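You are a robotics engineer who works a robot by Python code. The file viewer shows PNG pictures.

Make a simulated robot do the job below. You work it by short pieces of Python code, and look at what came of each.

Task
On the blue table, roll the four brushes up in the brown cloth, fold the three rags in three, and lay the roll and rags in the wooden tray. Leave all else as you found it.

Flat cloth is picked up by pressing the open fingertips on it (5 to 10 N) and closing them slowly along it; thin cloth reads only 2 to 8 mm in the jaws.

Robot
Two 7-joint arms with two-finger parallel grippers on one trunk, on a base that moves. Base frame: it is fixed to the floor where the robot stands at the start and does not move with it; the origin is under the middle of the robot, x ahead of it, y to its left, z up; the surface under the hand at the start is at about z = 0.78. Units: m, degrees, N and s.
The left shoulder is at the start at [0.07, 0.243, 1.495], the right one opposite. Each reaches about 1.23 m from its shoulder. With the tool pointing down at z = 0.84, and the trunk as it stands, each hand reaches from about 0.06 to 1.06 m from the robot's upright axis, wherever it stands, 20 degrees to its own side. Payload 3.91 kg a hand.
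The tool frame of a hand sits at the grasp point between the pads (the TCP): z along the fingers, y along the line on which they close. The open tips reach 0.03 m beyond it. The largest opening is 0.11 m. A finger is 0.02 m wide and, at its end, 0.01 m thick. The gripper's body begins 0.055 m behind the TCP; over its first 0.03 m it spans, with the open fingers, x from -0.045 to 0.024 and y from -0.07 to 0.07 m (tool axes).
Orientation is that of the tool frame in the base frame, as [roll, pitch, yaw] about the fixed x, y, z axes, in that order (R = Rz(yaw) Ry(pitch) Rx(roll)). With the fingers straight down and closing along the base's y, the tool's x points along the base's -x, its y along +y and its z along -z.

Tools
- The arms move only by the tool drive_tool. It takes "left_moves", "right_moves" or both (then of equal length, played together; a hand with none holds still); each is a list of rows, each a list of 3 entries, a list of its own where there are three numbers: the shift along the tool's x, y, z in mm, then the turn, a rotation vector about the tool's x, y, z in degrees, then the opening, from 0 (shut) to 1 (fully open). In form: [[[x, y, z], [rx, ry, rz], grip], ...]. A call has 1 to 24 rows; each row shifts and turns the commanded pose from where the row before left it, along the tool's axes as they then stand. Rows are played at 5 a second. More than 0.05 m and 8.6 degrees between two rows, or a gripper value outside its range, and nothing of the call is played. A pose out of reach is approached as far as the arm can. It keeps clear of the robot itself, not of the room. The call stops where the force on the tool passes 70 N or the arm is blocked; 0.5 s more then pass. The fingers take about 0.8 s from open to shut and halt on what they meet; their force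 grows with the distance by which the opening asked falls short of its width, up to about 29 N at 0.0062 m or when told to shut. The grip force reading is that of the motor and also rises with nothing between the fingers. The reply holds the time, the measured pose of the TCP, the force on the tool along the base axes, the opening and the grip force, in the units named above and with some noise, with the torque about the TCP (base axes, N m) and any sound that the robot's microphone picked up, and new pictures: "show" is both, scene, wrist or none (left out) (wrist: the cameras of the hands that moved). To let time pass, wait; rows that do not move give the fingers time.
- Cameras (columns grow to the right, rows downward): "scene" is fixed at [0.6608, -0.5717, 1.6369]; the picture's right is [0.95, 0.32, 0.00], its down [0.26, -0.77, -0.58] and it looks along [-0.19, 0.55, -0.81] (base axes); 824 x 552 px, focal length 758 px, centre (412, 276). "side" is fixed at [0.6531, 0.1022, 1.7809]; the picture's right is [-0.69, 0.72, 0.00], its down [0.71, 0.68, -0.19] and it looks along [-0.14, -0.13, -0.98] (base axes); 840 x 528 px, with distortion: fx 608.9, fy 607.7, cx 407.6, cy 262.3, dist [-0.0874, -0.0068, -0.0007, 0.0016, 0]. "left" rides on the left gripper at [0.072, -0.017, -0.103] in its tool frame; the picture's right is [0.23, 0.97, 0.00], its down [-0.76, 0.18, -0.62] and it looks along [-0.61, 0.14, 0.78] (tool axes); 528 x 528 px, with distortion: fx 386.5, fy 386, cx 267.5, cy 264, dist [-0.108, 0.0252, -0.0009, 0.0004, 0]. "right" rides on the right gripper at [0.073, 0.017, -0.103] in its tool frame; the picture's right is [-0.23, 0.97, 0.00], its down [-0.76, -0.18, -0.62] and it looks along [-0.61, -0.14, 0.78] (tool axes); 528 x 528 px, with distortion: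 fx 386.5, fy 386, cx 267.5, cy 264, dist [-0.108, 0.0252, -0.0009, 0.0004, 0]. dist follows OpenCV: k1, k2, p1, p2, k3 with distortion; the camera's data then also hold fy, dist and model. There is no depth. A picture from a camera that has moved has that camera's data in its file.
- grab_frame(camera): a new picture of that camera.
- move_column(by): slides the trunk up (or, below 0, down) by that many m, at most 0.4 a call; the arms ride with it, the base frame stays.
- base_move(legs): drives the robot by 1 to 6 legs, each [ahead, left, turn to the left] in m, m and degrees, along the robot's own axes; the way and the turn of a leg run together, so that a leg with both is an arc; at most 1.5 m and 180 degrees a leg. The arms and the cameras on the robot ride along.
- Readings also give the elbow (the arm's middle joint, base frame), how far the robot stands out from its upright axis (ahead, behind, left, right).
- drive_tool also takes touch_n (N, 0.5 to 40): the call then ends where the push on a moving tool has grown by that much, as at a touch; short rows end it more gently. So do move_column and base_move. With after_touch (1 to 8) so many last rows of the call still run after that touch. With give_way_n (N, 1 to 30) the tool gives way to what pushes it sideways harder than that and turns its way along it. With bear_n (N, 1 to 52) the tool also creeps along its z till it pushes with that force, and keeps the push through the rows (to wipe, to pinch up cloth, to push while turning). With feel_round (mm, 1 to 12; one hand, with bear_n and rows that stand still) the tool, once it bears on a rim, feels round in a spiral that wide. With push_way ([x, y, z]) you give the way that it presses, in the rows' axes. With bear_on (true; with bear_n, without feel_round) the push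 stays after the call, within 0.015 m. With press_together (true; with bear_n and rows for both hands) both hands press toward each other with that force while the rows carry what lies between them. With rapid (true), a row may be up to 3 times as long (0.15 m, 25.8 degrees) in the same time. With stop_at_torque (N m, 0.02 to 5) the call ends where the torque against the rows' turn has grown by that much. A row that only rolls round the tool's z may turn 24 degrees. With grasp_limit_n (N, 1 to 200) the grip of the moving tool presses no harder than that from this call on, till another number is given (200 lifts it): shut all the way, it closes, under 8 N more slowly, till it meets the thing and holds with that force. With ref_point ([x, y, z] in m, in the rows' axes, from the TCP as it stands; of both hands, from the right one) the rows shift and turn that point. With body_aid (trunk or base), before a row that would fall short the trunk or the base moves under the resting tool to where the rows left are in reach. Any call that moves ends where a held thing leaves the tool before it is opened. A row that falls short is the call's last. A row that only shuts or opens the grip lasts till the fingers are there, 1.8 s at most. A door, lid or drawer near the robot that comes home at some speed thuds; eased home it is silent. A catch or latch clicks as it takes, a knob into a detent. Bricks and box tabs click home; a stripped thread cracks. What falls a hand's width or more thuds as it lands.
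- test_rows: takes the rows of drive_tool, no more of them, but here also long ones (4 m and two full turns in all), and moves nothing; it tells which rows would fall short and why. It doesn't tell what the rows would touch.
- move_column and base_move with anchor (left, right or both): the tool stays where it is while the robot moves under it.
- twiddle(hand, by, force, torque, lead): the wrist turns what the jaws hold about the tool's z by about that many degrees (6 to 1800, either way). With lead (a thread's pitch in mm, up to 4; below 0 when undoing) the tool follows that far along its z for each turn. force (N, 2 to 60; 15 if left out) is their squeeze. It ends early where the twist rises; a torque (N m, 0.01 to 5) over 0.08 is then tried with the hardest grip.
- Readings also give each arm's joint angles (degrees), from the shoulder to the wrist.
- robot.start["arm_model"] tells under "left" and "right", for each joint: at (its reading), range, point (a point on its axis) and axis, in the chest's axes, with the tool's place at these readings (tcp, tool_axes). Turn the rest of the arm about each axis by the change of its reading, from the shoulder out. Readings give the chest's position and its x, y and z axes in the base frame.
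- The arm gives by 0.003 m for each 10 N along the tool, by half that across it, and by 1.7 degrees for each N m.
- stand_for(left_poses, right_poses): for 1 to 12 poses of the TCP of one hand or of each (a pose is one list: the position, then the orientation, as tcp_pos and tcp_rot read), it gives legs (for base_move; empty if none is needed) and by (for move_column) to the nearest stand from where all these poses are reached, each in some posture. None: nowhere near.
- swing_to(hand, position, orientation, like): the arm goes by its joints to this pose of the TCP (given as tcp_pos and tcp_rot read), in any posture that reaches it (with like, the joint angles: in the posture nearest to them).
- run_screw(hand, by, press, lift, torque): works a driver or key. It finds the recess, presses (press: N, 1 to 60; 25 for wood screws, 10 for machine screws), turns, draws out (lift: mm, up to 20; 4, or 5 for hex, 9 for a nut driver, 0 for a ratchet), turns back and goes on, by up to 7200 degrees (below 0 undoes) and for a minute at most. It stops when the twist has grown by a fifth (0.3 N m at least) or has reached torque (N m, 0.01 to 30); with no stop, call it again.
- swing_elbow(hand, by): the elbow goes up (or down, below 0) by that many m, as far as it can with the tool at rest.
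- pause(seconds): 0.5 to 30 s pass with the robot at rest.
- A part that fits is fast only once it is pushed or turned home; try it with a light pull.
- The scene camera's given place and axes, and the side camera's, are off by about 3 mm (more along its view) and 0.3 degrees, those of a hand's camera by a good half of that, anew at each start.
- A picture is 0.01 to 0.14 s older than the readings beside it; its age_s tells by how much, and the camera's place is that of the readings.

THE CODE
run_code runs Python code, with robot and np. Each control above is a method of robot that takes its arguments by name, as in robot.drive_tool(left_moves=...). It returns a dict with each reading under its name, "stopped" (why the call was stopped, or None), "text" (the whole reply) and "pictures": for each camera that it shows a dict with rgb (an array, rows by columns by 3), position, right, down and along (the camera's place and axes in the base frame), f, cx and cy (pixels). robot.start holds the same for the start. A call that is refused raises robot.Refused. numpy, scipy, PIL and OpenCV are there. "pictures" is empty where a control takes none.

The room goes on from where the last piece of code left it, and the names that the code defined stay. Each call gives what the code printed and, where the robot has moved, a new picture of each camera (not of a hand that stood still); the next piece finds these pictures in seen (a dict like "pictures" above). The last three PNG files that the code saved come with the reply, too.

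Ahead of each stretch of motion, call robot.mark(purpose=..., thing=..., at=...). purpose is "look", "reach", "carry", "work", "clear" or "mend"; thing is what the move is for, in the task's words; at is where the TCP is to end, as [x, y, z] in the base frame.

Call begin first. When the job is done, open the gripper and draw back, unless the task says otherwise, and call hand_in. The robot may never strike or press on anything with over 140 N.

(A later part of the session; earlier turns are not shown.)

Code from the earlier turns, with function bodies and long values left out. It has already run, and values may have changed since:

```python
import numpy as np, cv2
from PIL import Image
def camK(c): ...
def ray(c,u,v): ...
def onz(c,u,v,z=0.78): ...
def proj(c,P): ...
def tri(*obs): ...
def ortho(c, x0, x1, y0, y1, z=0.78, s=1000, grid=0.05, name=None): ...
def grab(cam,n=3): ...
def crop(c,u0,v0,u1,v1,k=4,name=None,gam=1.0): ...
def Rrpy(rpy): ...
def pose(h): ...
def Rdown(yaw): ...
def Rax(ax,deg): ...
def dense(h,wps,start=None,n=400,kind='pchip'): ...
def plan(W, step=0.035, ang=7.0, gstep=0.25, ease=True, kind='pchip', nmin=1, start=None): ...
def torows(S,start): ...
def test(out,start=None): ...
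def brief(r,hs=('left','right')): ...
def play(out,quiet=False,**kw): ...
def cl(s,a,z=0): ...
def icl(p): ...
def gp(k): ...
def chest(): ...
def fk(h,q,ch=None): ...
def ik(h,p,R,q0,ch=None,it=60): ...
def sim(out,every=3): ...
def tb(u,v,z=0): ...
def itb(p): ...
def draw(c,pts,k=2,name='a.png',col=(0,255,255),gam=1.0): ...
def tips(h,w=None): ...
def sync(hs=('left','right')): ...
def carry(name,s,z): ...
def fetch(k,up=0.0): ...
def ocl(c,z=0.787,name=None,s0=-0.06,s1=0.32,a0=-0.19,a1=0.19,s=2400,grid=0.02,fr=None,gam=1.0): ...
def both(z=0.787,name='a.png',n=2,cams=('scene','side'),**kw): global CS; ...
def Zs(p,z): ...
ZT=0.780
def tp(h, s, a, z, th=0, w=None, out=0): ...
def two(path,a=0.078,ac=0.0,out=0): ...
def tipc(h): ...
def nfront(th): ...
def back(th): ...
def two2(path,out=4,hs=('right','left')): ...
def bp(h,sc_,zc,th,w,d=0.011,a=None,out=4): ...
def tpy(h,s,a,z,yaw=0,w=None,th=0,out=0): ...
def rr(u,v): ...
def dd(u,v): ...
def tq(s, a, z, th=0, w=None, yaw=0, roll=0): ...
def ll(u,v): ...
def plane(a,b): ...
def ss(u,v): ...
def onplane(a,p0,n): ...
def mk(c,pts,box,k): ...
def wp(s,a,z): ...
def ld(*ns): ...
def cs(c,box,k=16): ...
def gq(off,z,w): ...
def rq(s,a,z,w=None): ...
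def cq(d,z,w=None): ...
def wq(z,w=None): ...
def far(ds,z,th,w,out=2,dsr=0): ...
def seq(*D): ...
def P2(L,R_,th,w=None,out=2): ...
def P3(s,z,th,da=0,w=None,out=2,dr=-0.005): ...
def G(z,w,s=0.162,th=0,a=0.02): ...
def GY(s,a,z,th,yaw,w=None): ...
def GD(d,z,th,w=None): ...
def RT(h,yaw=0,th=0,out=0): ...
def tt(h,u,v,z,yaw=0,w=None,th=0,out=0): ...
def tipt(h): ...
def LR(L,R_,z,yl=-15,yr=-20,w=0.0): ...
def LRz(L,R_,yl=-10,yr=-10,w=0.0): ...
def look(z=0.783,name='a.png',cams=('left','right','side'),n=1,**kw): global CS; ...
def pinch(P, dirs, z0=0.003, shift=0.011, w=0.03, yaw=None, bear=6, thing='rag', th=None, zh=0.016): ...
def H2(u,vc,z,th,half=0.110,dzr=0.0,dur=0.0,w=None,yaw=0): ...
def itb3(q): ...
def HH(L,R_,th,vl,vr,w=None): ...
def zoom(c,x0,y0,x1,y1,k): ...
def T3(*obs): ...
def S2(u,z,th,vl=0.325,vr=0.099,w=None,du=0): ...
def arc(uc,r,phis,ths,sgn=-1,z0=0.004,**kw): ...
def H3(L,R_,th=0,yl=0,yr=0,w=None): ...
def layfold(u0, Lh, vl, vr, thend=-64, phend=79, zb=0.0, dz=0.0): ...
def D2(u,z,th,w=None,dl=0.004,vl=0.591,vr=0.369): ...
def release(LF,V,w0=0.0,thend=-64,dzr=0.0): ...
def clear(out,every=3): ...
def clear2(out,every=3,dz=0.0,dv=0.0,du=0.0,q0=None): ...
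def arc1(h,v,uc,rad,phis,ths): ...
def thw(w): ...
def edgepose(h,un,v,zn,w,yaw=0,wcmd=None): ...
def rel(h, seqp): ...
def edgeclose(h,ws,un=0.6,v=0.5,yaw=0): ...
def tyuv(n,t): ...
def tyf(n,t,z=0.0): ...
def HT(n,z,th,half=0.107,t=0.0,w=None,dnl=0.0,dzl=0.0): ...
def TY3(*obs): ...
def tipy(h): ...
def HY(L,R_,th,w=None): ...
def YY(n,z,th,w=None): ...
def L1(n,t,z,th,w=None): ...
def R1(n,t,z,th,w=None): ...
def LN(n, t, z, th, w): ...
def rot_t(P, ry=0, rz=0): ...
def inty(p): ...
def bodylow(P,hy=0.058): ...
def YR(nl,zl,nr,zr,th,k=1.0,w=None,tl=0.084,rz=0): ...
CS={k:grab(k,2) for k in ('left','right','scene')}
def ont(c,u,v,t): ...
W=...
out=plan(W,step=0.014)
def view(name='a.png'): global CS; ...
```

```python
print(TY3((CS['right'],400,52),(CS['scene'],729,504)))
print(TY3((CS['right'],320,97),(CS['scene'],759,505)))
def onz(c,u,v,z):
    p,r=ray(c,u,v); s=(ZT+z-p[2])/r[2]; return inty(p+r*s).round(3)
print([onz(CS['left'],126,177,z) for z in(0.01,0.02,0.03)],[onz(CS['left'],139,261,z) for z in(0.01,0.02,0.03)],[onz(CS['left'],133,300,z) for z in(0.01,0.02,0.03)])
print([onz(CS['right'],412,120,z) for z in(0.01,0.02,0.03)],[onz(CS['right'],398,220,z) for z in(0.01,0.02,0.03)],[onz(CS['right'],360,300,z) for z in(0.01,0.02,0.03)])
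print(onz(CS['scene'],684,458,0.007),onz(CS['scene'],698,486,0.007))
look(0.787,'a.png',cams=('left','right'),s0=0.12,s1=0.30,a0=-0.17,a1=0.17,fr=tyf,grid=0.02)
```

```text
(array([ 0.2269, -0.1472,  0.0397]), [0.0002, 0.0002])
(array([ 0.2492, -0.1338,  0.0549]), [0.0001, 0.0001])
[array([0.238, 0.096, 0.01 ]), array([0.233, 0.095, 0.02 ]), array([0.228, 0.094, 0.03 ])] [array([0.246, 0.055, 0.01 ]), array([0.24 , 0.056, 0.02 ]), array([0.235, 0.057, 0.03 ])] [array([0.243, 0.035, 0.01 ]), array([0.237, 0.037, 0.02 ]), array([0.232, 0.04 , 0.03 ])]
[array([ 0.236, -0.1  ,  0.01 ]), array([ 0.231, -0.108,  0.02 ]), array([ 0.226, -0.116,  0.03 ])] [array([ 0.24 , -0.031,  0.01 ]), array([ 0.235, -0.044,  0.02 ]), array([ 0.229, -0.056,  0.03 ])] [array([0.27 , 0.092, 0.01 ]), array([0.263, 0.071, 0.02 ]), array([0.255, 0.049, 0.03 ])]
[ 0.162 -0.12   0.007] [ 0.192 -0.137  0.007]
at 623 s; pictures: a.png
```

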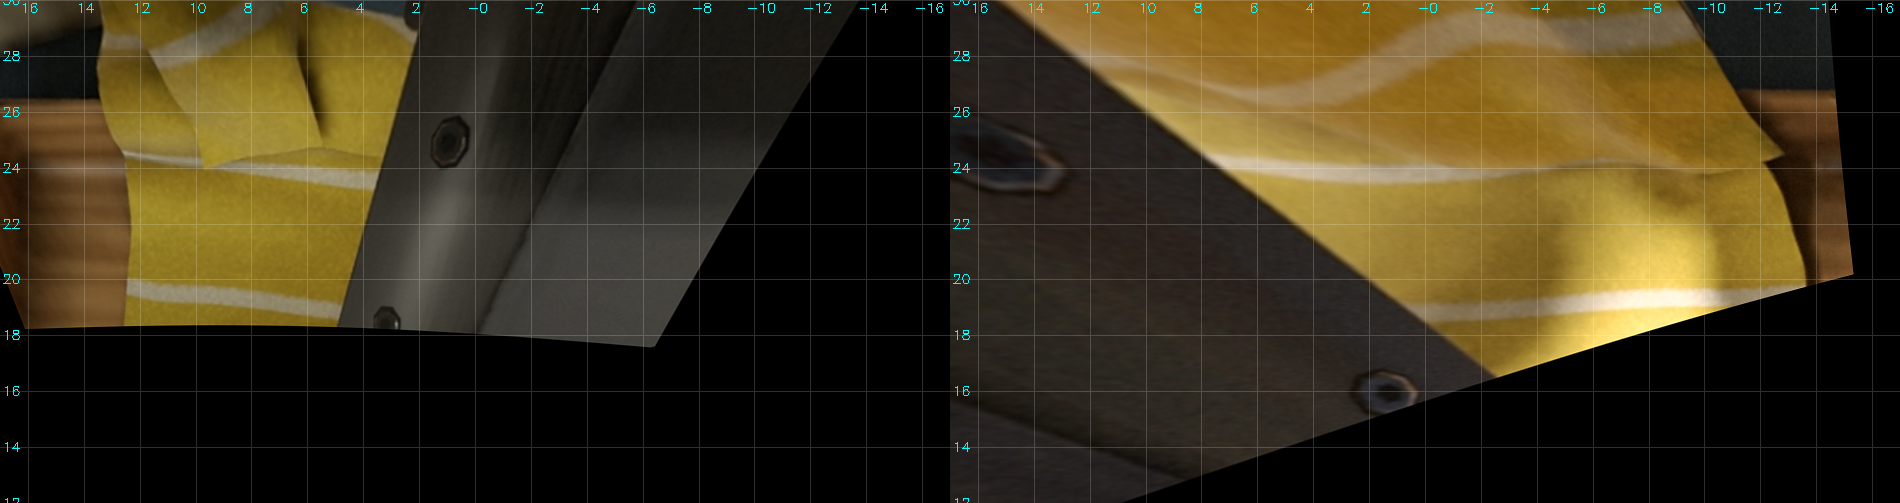

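```python
W=seq(YR(0.252,0.068,0.251,0.064,-44,1.0,rz=8),YR(0.232,0.059,0.230,0.055,-44,1.0,rz=7),YR(0.203,0.050,0.200,0.047,-46,1.0,rz=5))
out=plan(W,step=0.010)
print({h:bodylow(W[h][-1]) for h in W})
robot.mark(purpose='work',thing='yellow rag',at=list(W['left'][-1][0]))
r=play(out,quiet=True)
view()
```

```text
{'left': array([0.123, 0.005, 0.041]), 'right': array([ 0.105, -0.149,  0.058])}
[0.2026 0.0859 0.0478] [ 0.2002 -0.1044  0.0461]
at 626 s; pictures: scene, right, left, side, a.png, b.png
```

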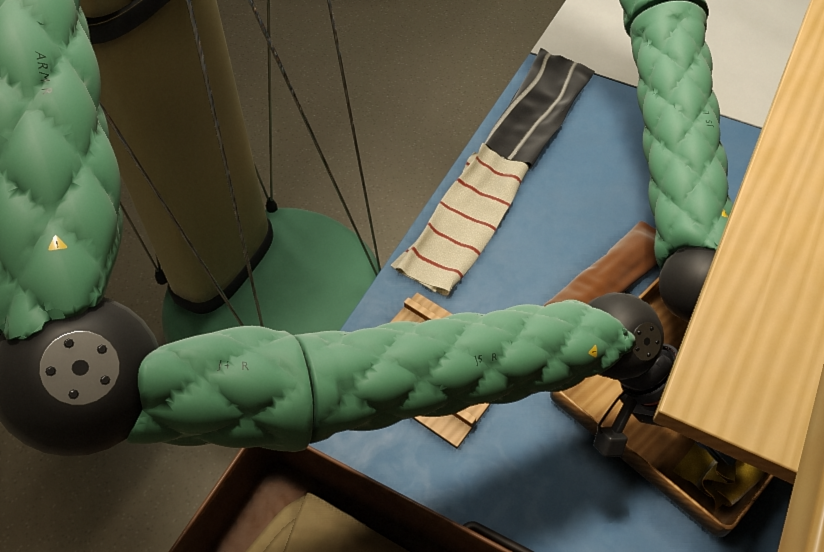

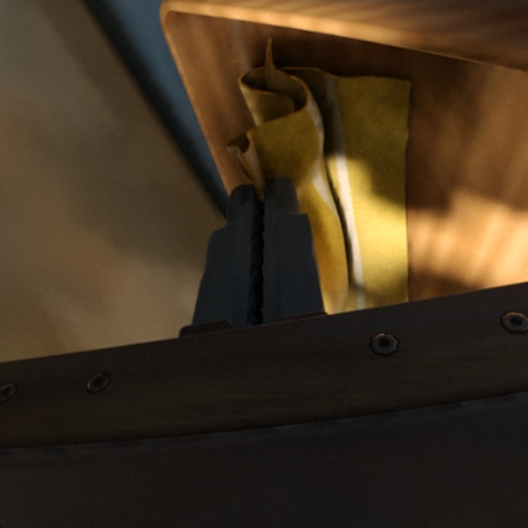

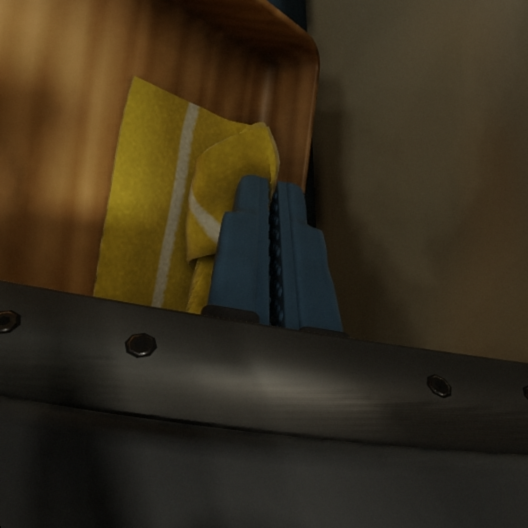

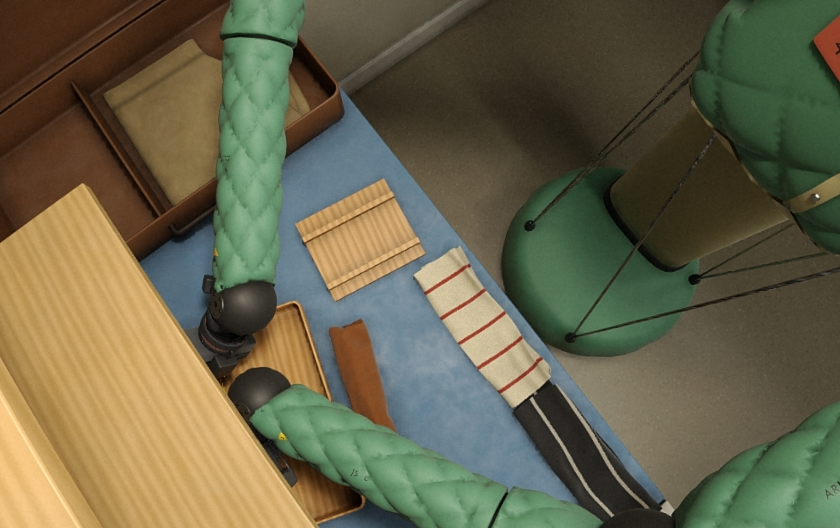

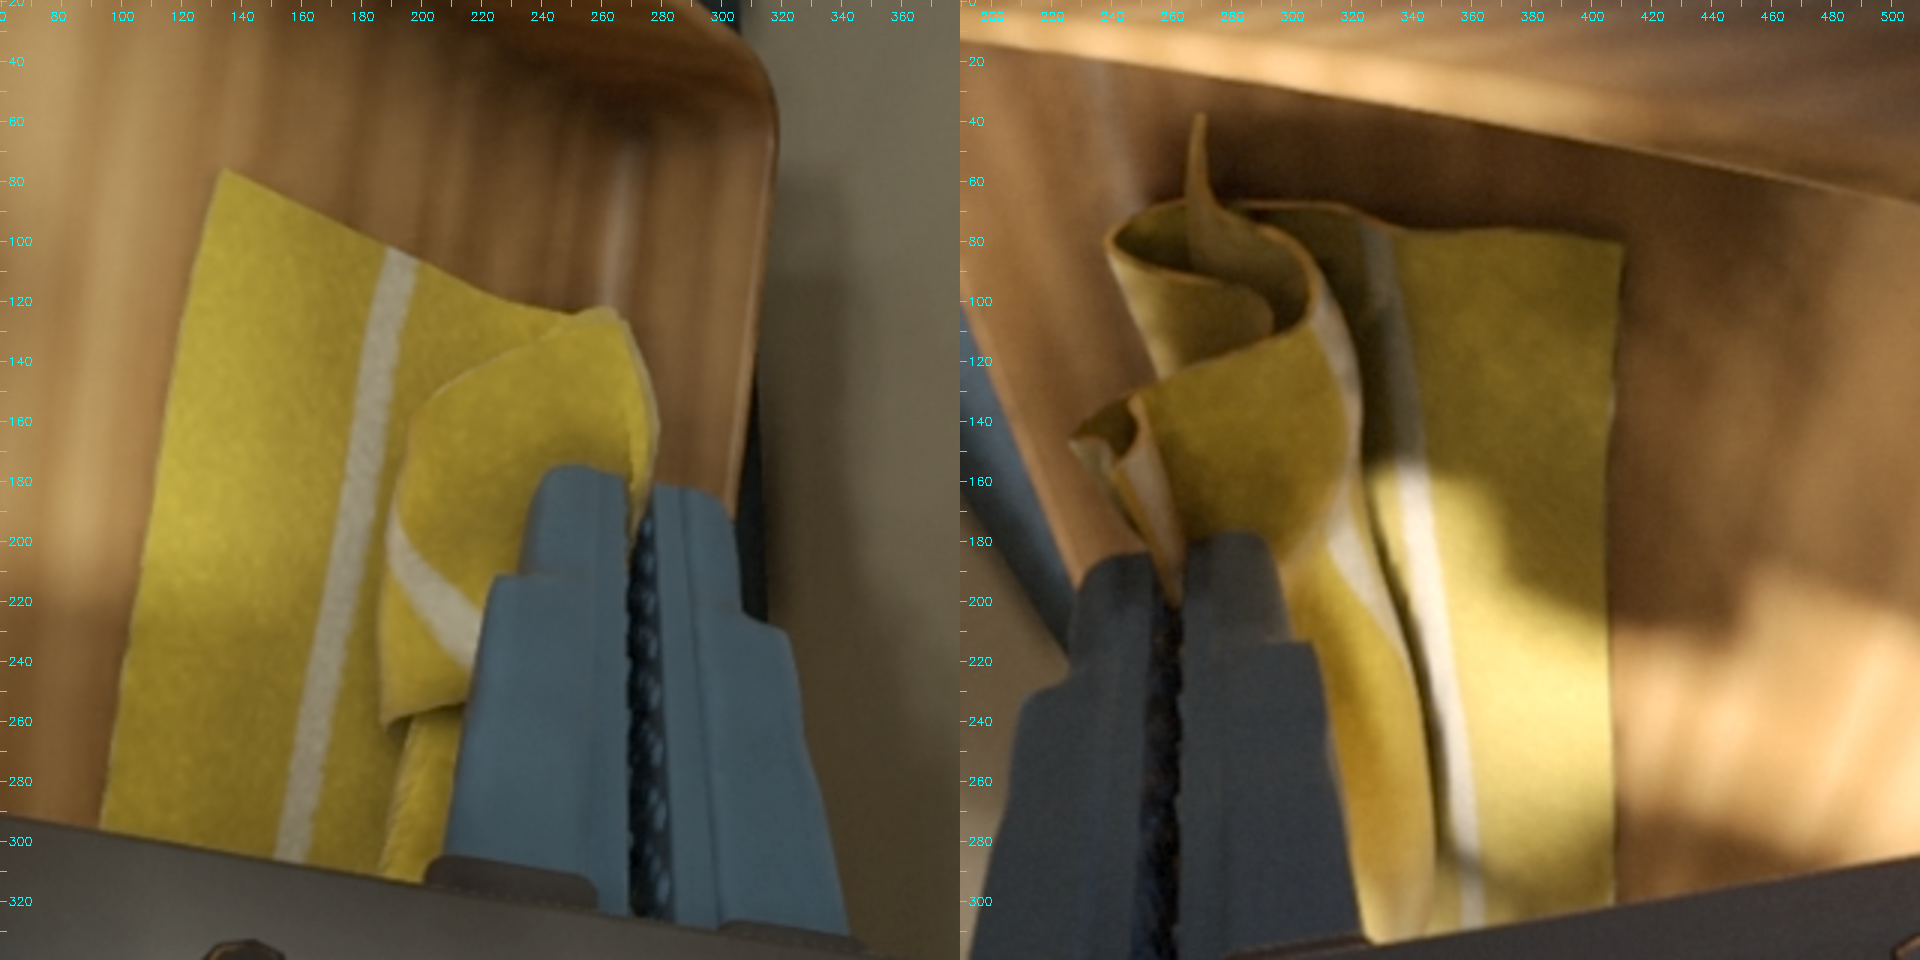

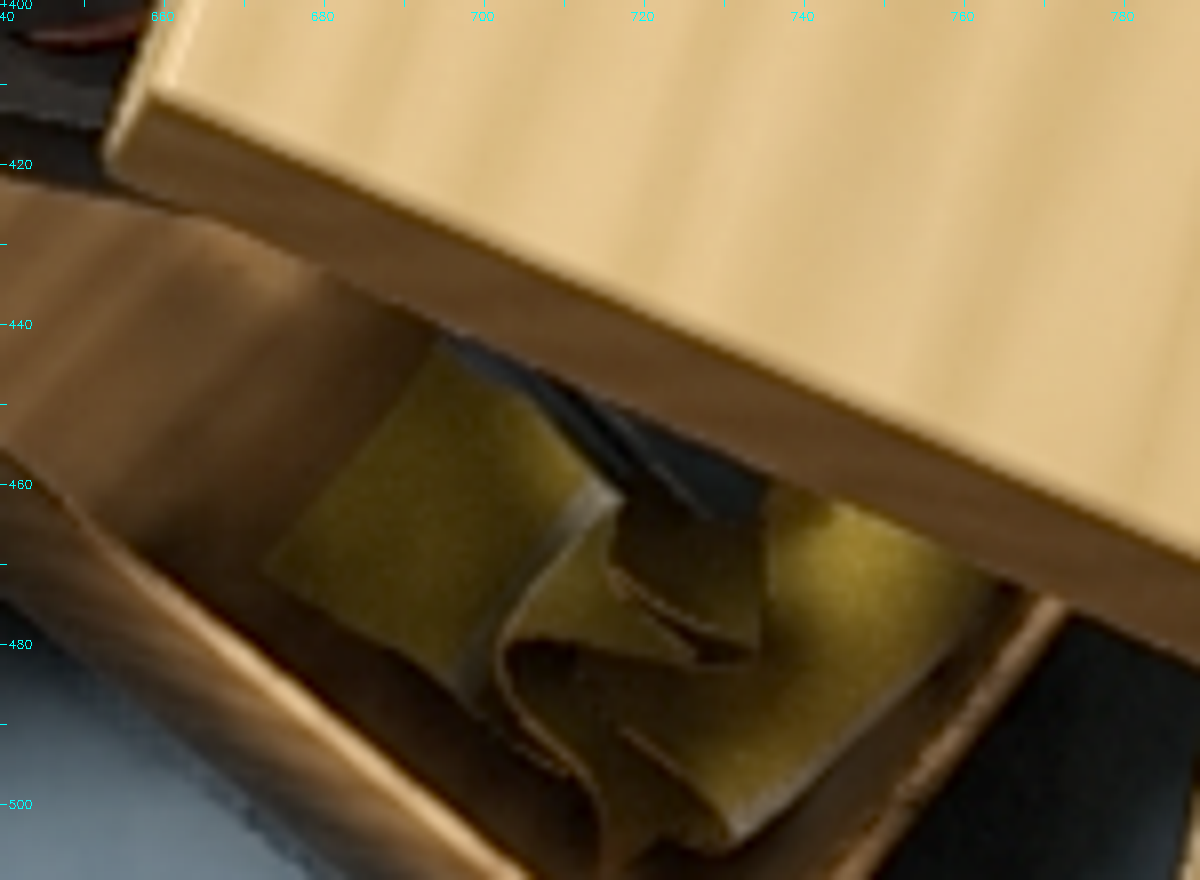

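```python
print(TY3((CS['right'],269,38),(CS['scene'],716,510)))
W=seq(YR(0.181,0.040,0.178,0.036,-48,1.0,rz=3),YR(0.163,0.031,0.160,0.025,-50,0.9,rz=0))
out=plan(W,step=0.010)
print({h:bodylow(W[h][-1]) for h in W})
robot.mark(purpose='work',thing='yellow rag',at=list(W['left'][-1][0]))
r=play(out,quiet=True)
view()
```

```text
(array([ 0.2222, -0.1467,  0.007 ]), [0.0004, 0.0004])
{'left': array([0.085, 0.004, 0.021]), 'right': array([ 0.064, -0.147,  0.03 ])}
[0.1628 0.0853 0.029 ] [ 0.1597 -0.1049  0.0245]
at 628 s; pictures: scene, right, left, side, a.png, b.png
```

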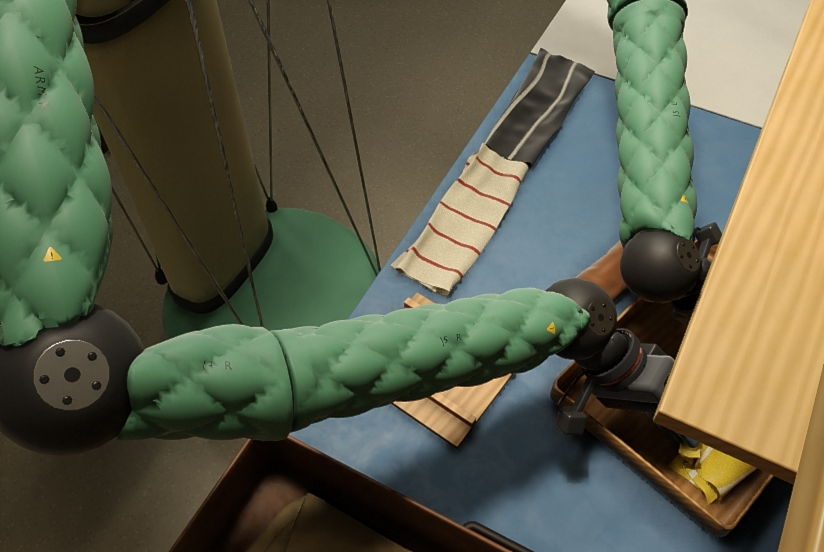

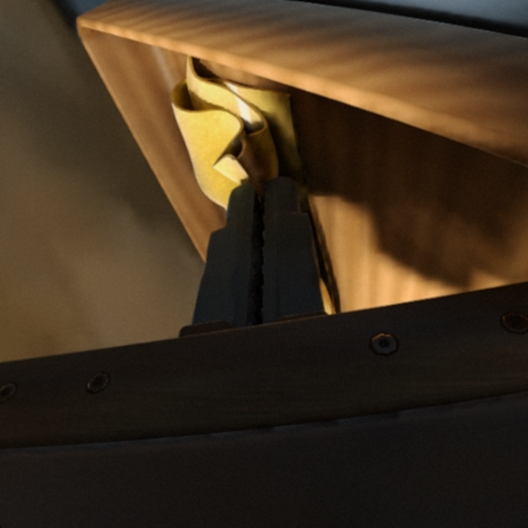

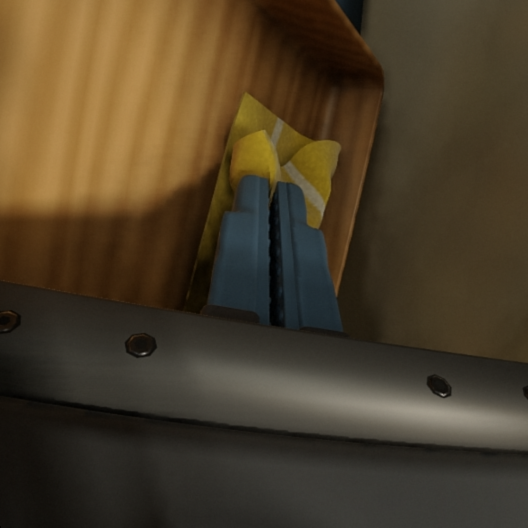

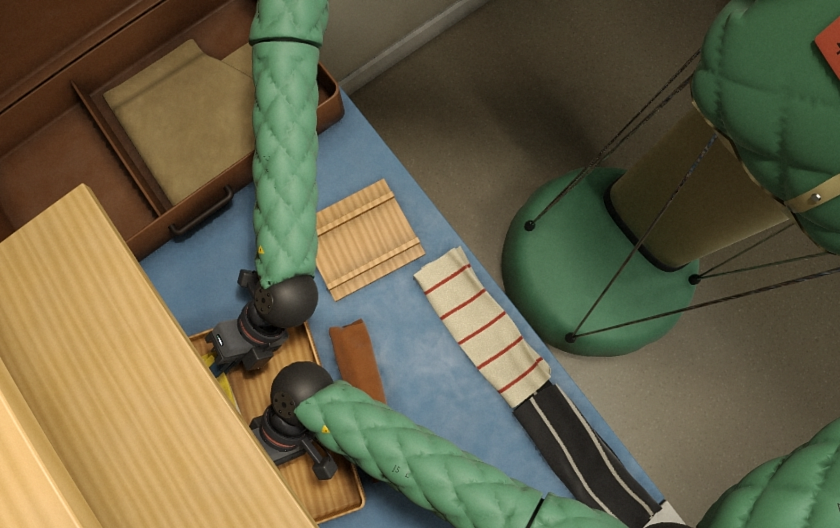

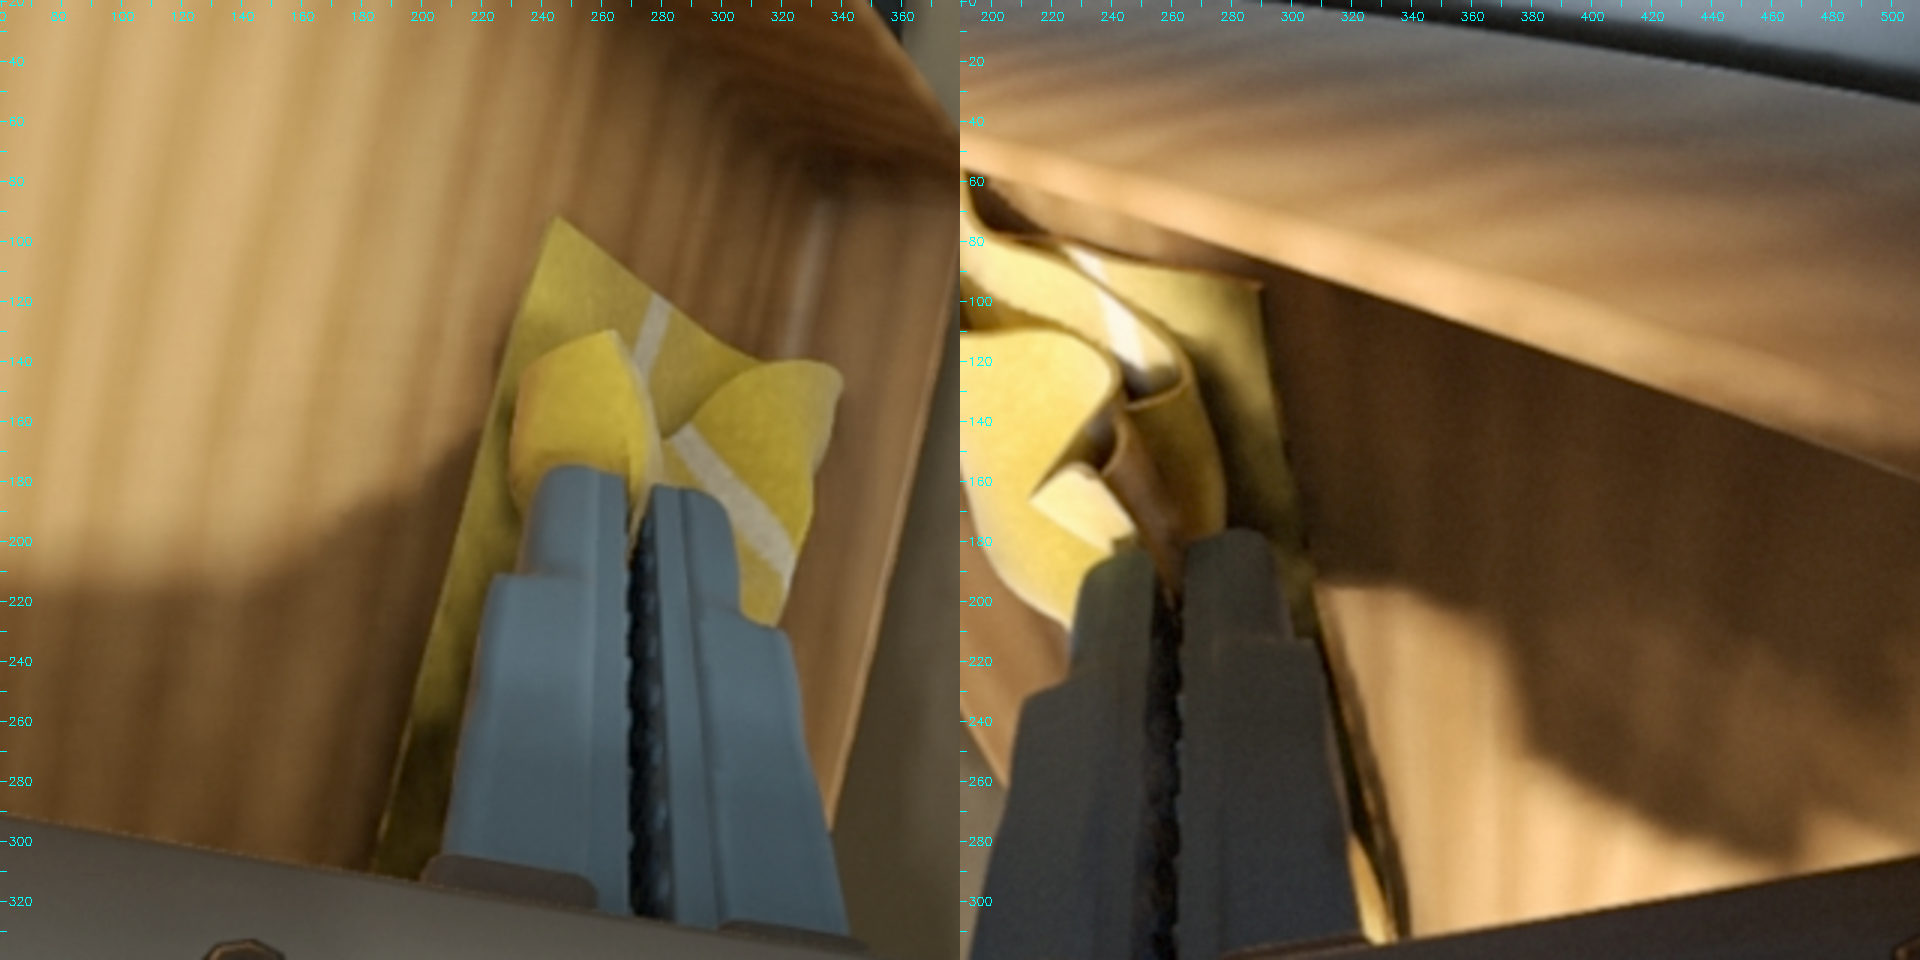

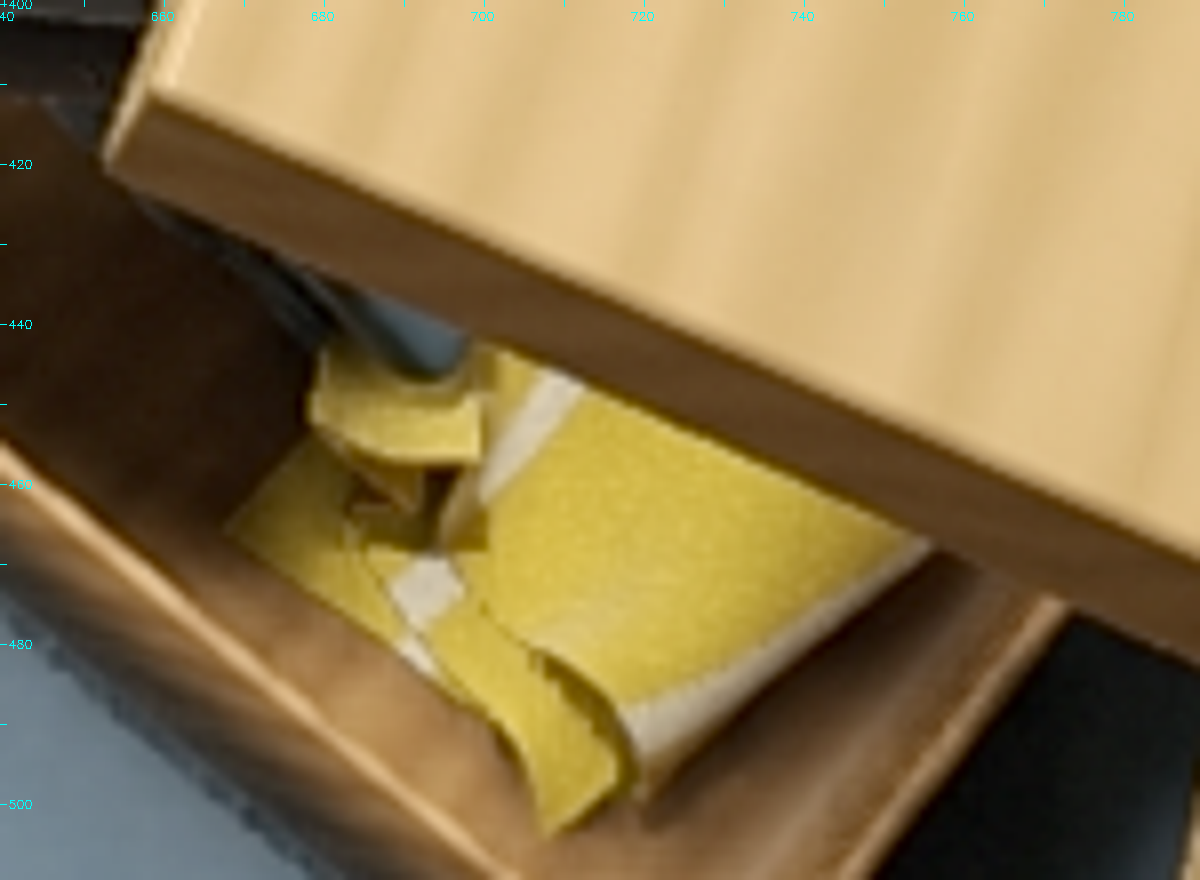

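```python
print('bottom corners',onz(CS['left'],246,92,0.007),onz(CS['scene'],668,465,0.007),onz(CS['left'],183,310,0.007))
print('crease',onz(CS['left'],340,145,0.02),onz(CS['left'],318,228,0.02),onz(CS['scene'],720,497,0.015),onz(CS['scene'],755,467,0.015))
print('left hem',[onz(CS['left'],283,166,z) for z in (0.012,0.02)],[onz(CS['left'],264,130,z) for z in (0.02,0.03,0.04,0.05)])
print('right apex',TY3((CS['right'],213,166),(CS['scene'],699,457)),TY3((CS['right'],228,155),(CS['scene'],687,457)))
print('flap corner',onz(CS['scene'],708,503,0.008))
look(0.792,'a.png',cams=('left','side','scene'),s0=0.10,s1=0.28,a0=-0.17,a1=0.17,fr=tyf,grid=0.02)
```

```text
bottom corners [0.164 0.127 0.007] [ 0.154 -0.14   0.007] [0.15  0.035 0.007]
crease [0.235 0.124 0.02 ] [0.23  0.077 0.02 ] [ 0.217 -0.134  0.015] [ 0.226 -0.075  0.015]
left hem [array([0.195, 0.103, 0.012]), array([0.182, 0.102, 0.02 ])] [array([0.163, 0.112, 0.02 ]), array([0.15 , 0.109, 0.03 ]), array([0.136, 0.106, 0.04 ]), array([0.123, 0.103, 0.05 ])]
right apex (array([ 0.1741, -0.1218,  0.0336]), [0.0006, 0.0006]) (array([ 0.1642, -0.1296,  0.0311]), [0.0001, 0.0001])
flap corner [ 0.211 -0.146  0.008]
at 628 s; pictures: a.png
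```

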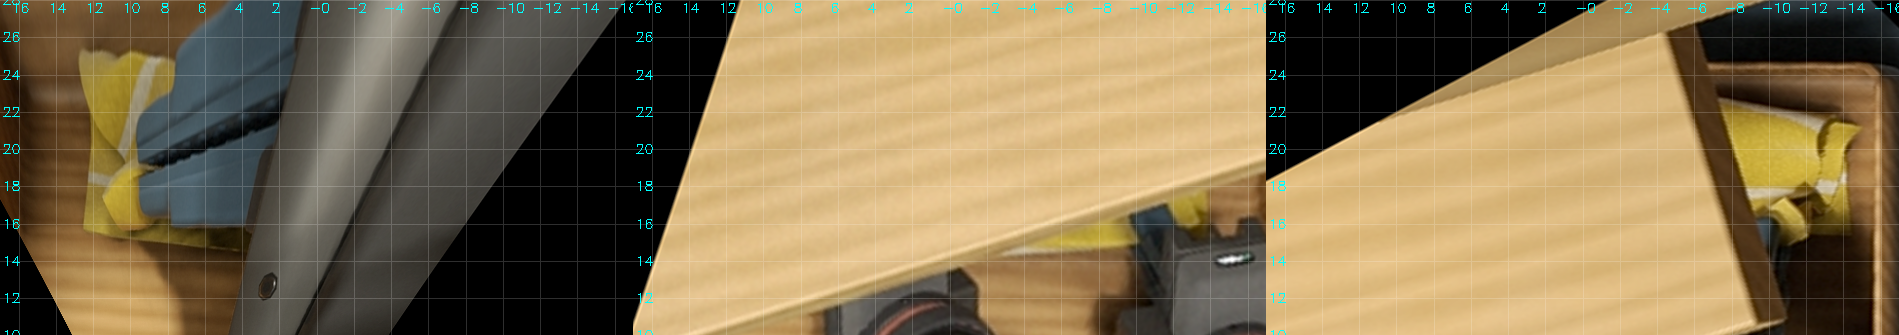

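```python
W=seq(YR(0.147,0.031,0.141,0.026,-52,0.85,rz=0,tl=0.086))
out=plan(W,step=0.008)
print({h:bodylow(W[h][-1]) for h in W})
# camera clearance
for h in W:
    p,R,_=W[h][-1]; print(h,inty(p+R.apply([0.072,0,-0.103])).round(3))
robot.mark(purpose='work',thing='yellow rag',at=list(W['left'][-1][0]))
r=play(out,quiet=True)
view(); brief(r,('left','right'))
```

```text
{'left': array([0.068, 0.007, 0.019]), 'right': array([ 0.044, -0.146,  0.028])}
left [0.028 0.089 0.124]
right [ 0.051 -0.204  0.096]
[0.1464 0.088  0.0291] [ 0.1411 -0.1053  0.0255]
t 628.8 stopped: None
  left pos [0.9077, 0.0456, 0.8255] rot [124.8, -16.6, 85.7] F [-0.5, 0.8, 0.8] w 0.0021 gf 29.5 elb [0.604, 0.484, 1.097] q [56.6, 10.4, -92.4, 73.4, 0.3, -76.1, -8.7]
  right pos [0.8175, -0.1174, 0.8237] rot [-127.7, 7.7, -106.4] F [0.7, -0.9, 0.9] w 0.0023 gf 28.3 elb [0.302, -0.392, 1.115] q [44.4, 46.4, -78.3, 97.4, -0.7, -51.9, 3.0]
  > left joints allow a turn about the tool's z of: [200.0, -210.0]
  > right joints allow a turn about the tool's z of: [150.0, -170.0]
at 629 s; pictures: scene, right, left, side, a.png, b.png
```

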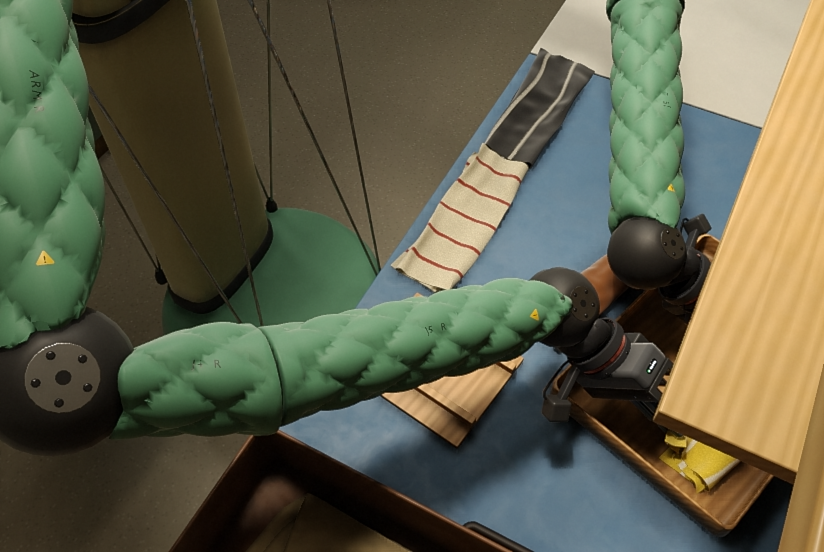

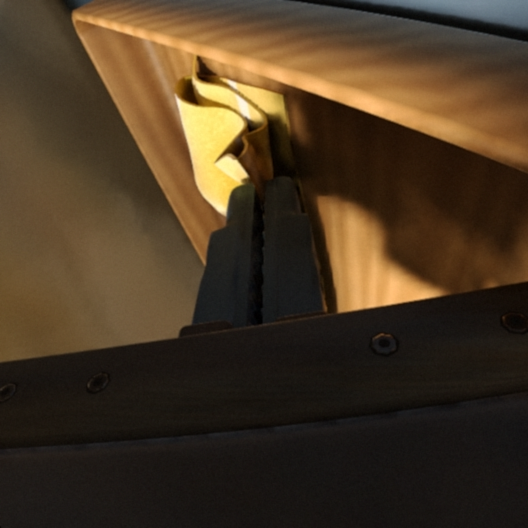

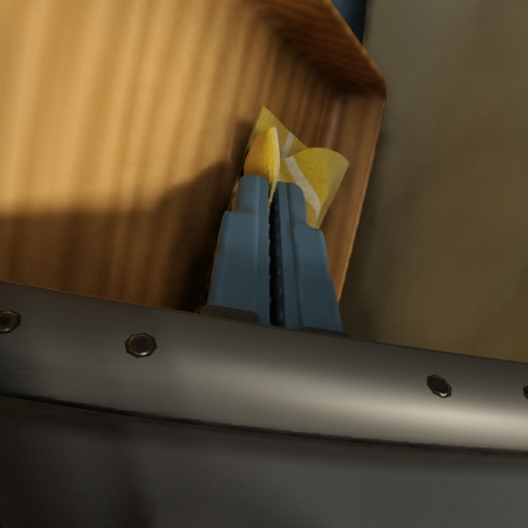

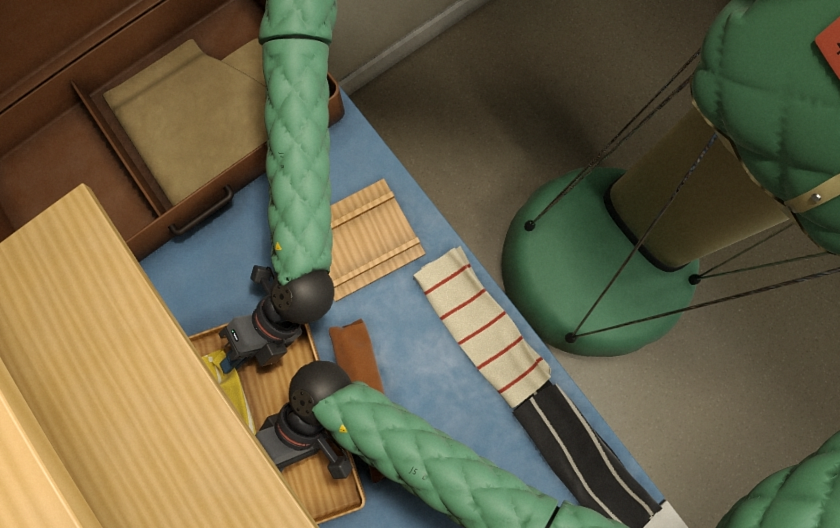

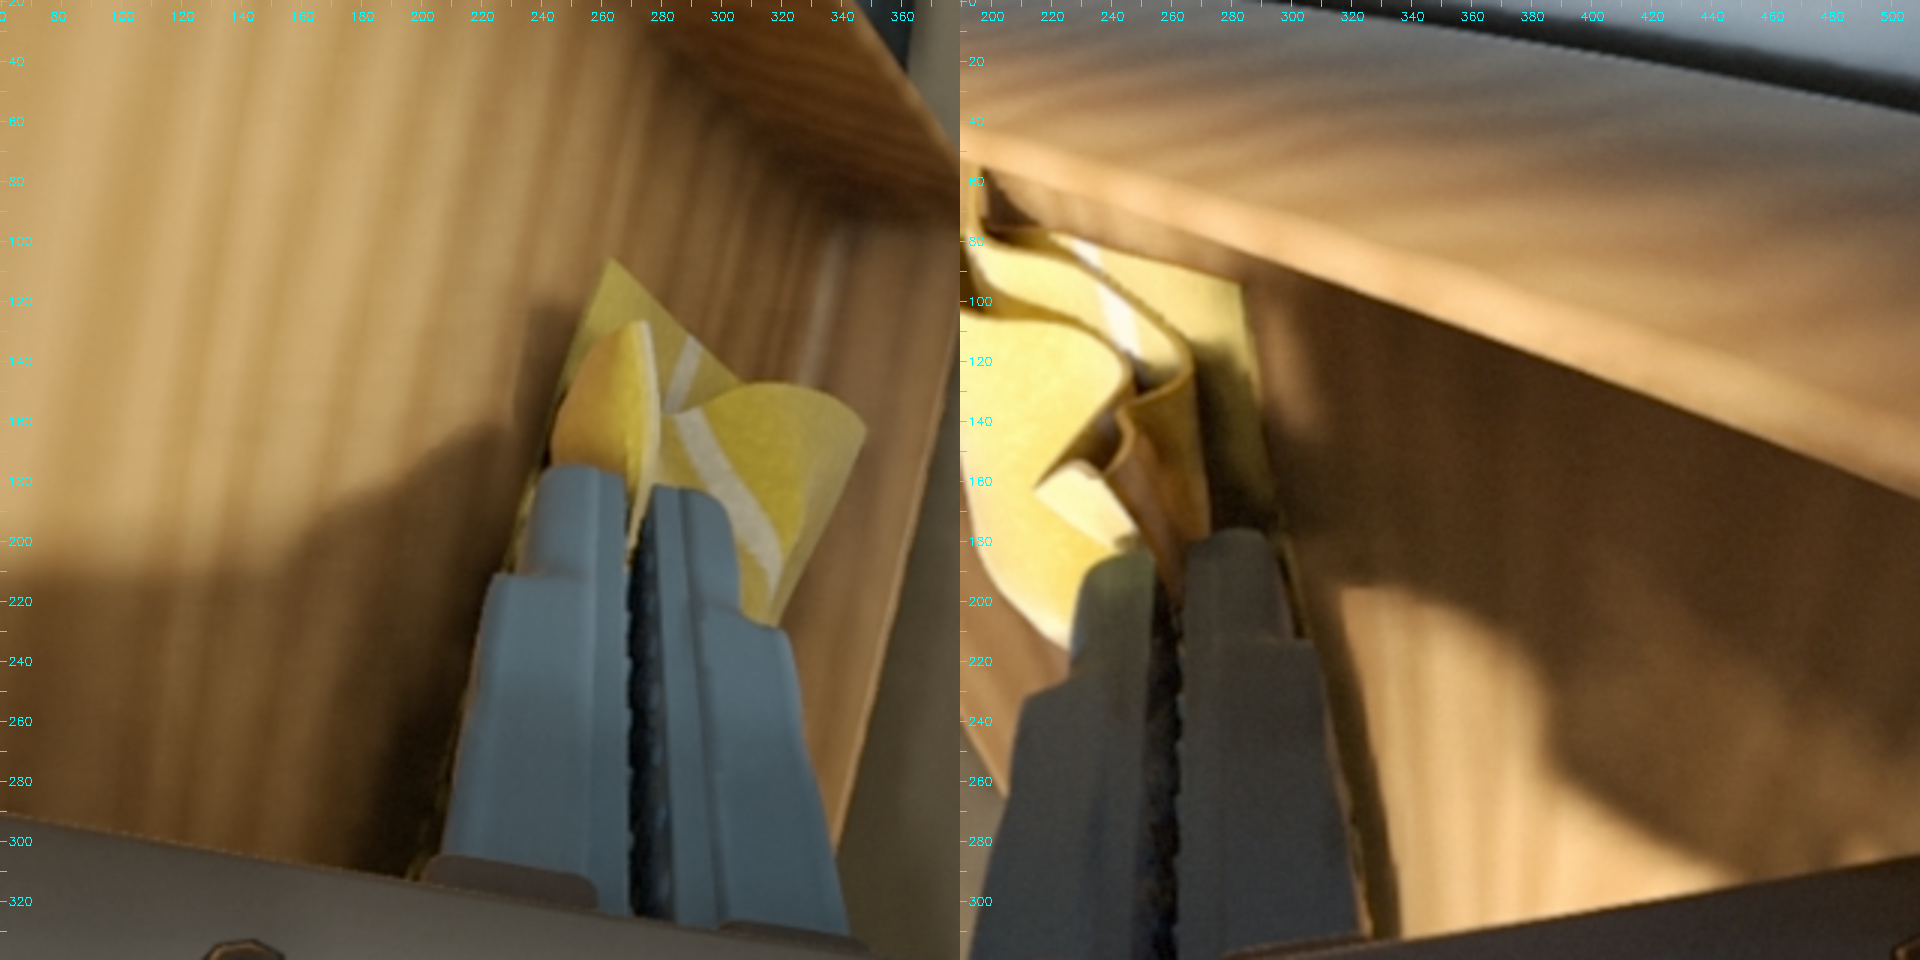

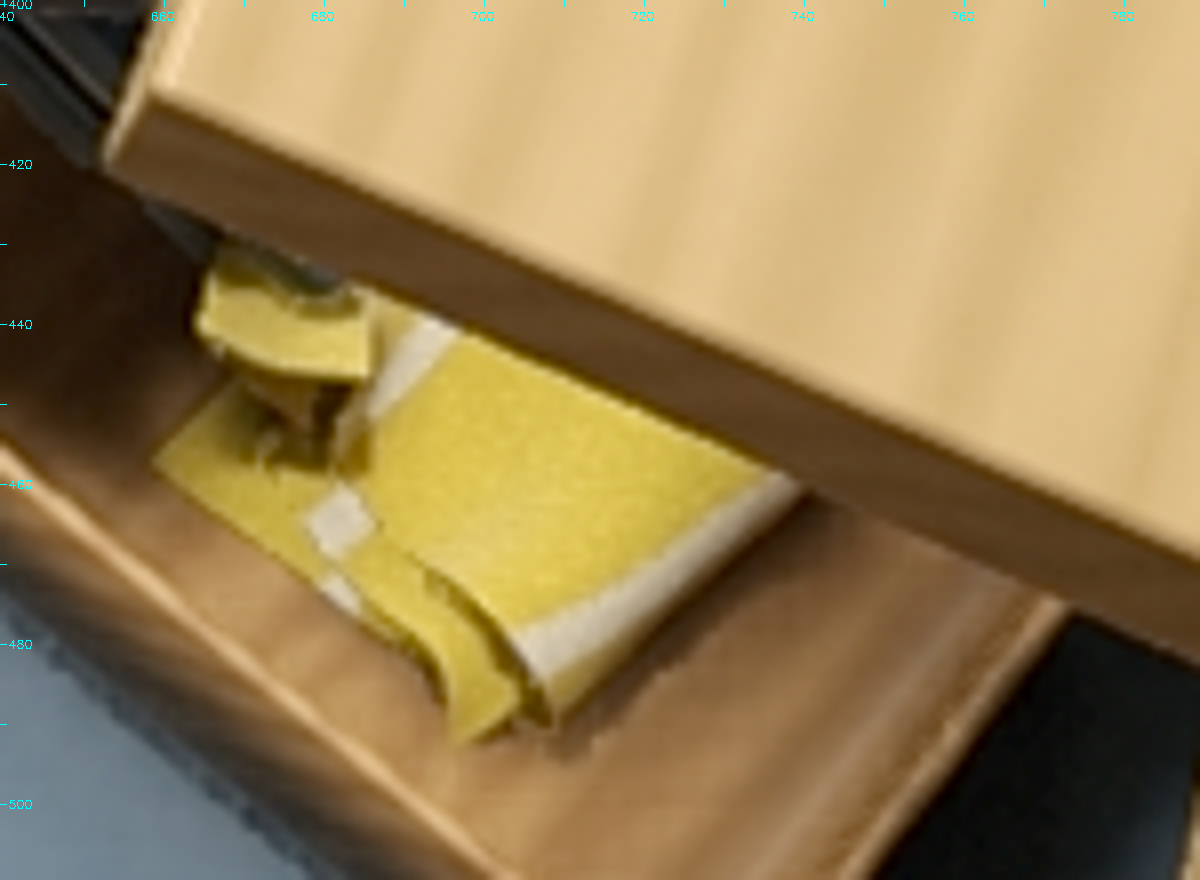

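```python
W=seq(YR(0.143,0.032,0.137,0.028,-52,0.85,w=0.012,tl=0.086),YR(0.124,0.038,0.118,0.035,-50,0.7,w=0.014,tl=0.09),YR(0.11,0.07,0.105,0.07,-35,0.2,w=0.014,tl=0.10))
out=plan(W,step=0.012,gstep=0.04)
for i in range(0,len(out['left']),2): print({h:bodylow(out[h][i]) for h in out})
clear2(out,every=20)
robot.mark(purpose='clear',thing='yellow rag',at=list(W['left'][-1][0]))
r=play(out,quiet=True)
view()
look(0.79,'c.png',cams=('left','right','scene'),s0=0.08,s1=0.28,a0=-0.17,a1=0.17,fr=tyf,grid=0.02)
```

```text
{'left': array([0.068, 0.007, 0.019]), 'right': array([ 0.044, -0.146,  0.028])}
{'left': array([0.065, 0.007, 0.02 ]), 'right': array([ 0.041, -0.146,  0.03 ])}
{'left': array([0.042, 0.014, 0.031]), 'right': array([ 0.022, -0.144,  0.039])}
{'left': array([0.028, 0.029, 0.057]), 'right': array([ 0.013, -0.138,  0.063])}
{'left': array([0.018, 0.043, 0.093]), 'right': array([ 0.01 , -0.133,  0.097])}
left 0 elb [0.519 0.567 1.096] wr [0.735 0.147 0.932] dmin 0.193 s 0.7 [ 57.  10. -92.  72.   1. -75.  -9.] 0.0
left 9 elb [0.523 0.665 1.142] wr [0.754 0.235 1.029] dmin 0.11 s 0.925 [ 61.  20. -88.  84.  29. -63. -28.] 0.0
right 0 elb [ 0.367 -0.335  1.109] wr [0.674 0.021 0.938] dmin 0.227 s 1.0 [ 44.  46. -78.  96.  -1. -51.   3.] 0.0
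right 9 elb [ 0.397 -0.334  1.143] wr [0.692 0.055 1.03 ] dmin 0.142 s 1.0 [ 51.  45. -78. 101.  25. -69.  -7.] 0.0
[0.1095 0.1014 0.0684] [ 0.1051 -0.1049  0.0696]
at 632 s; pictures: scene, right, left, side, a.png, b.png, c.png
```

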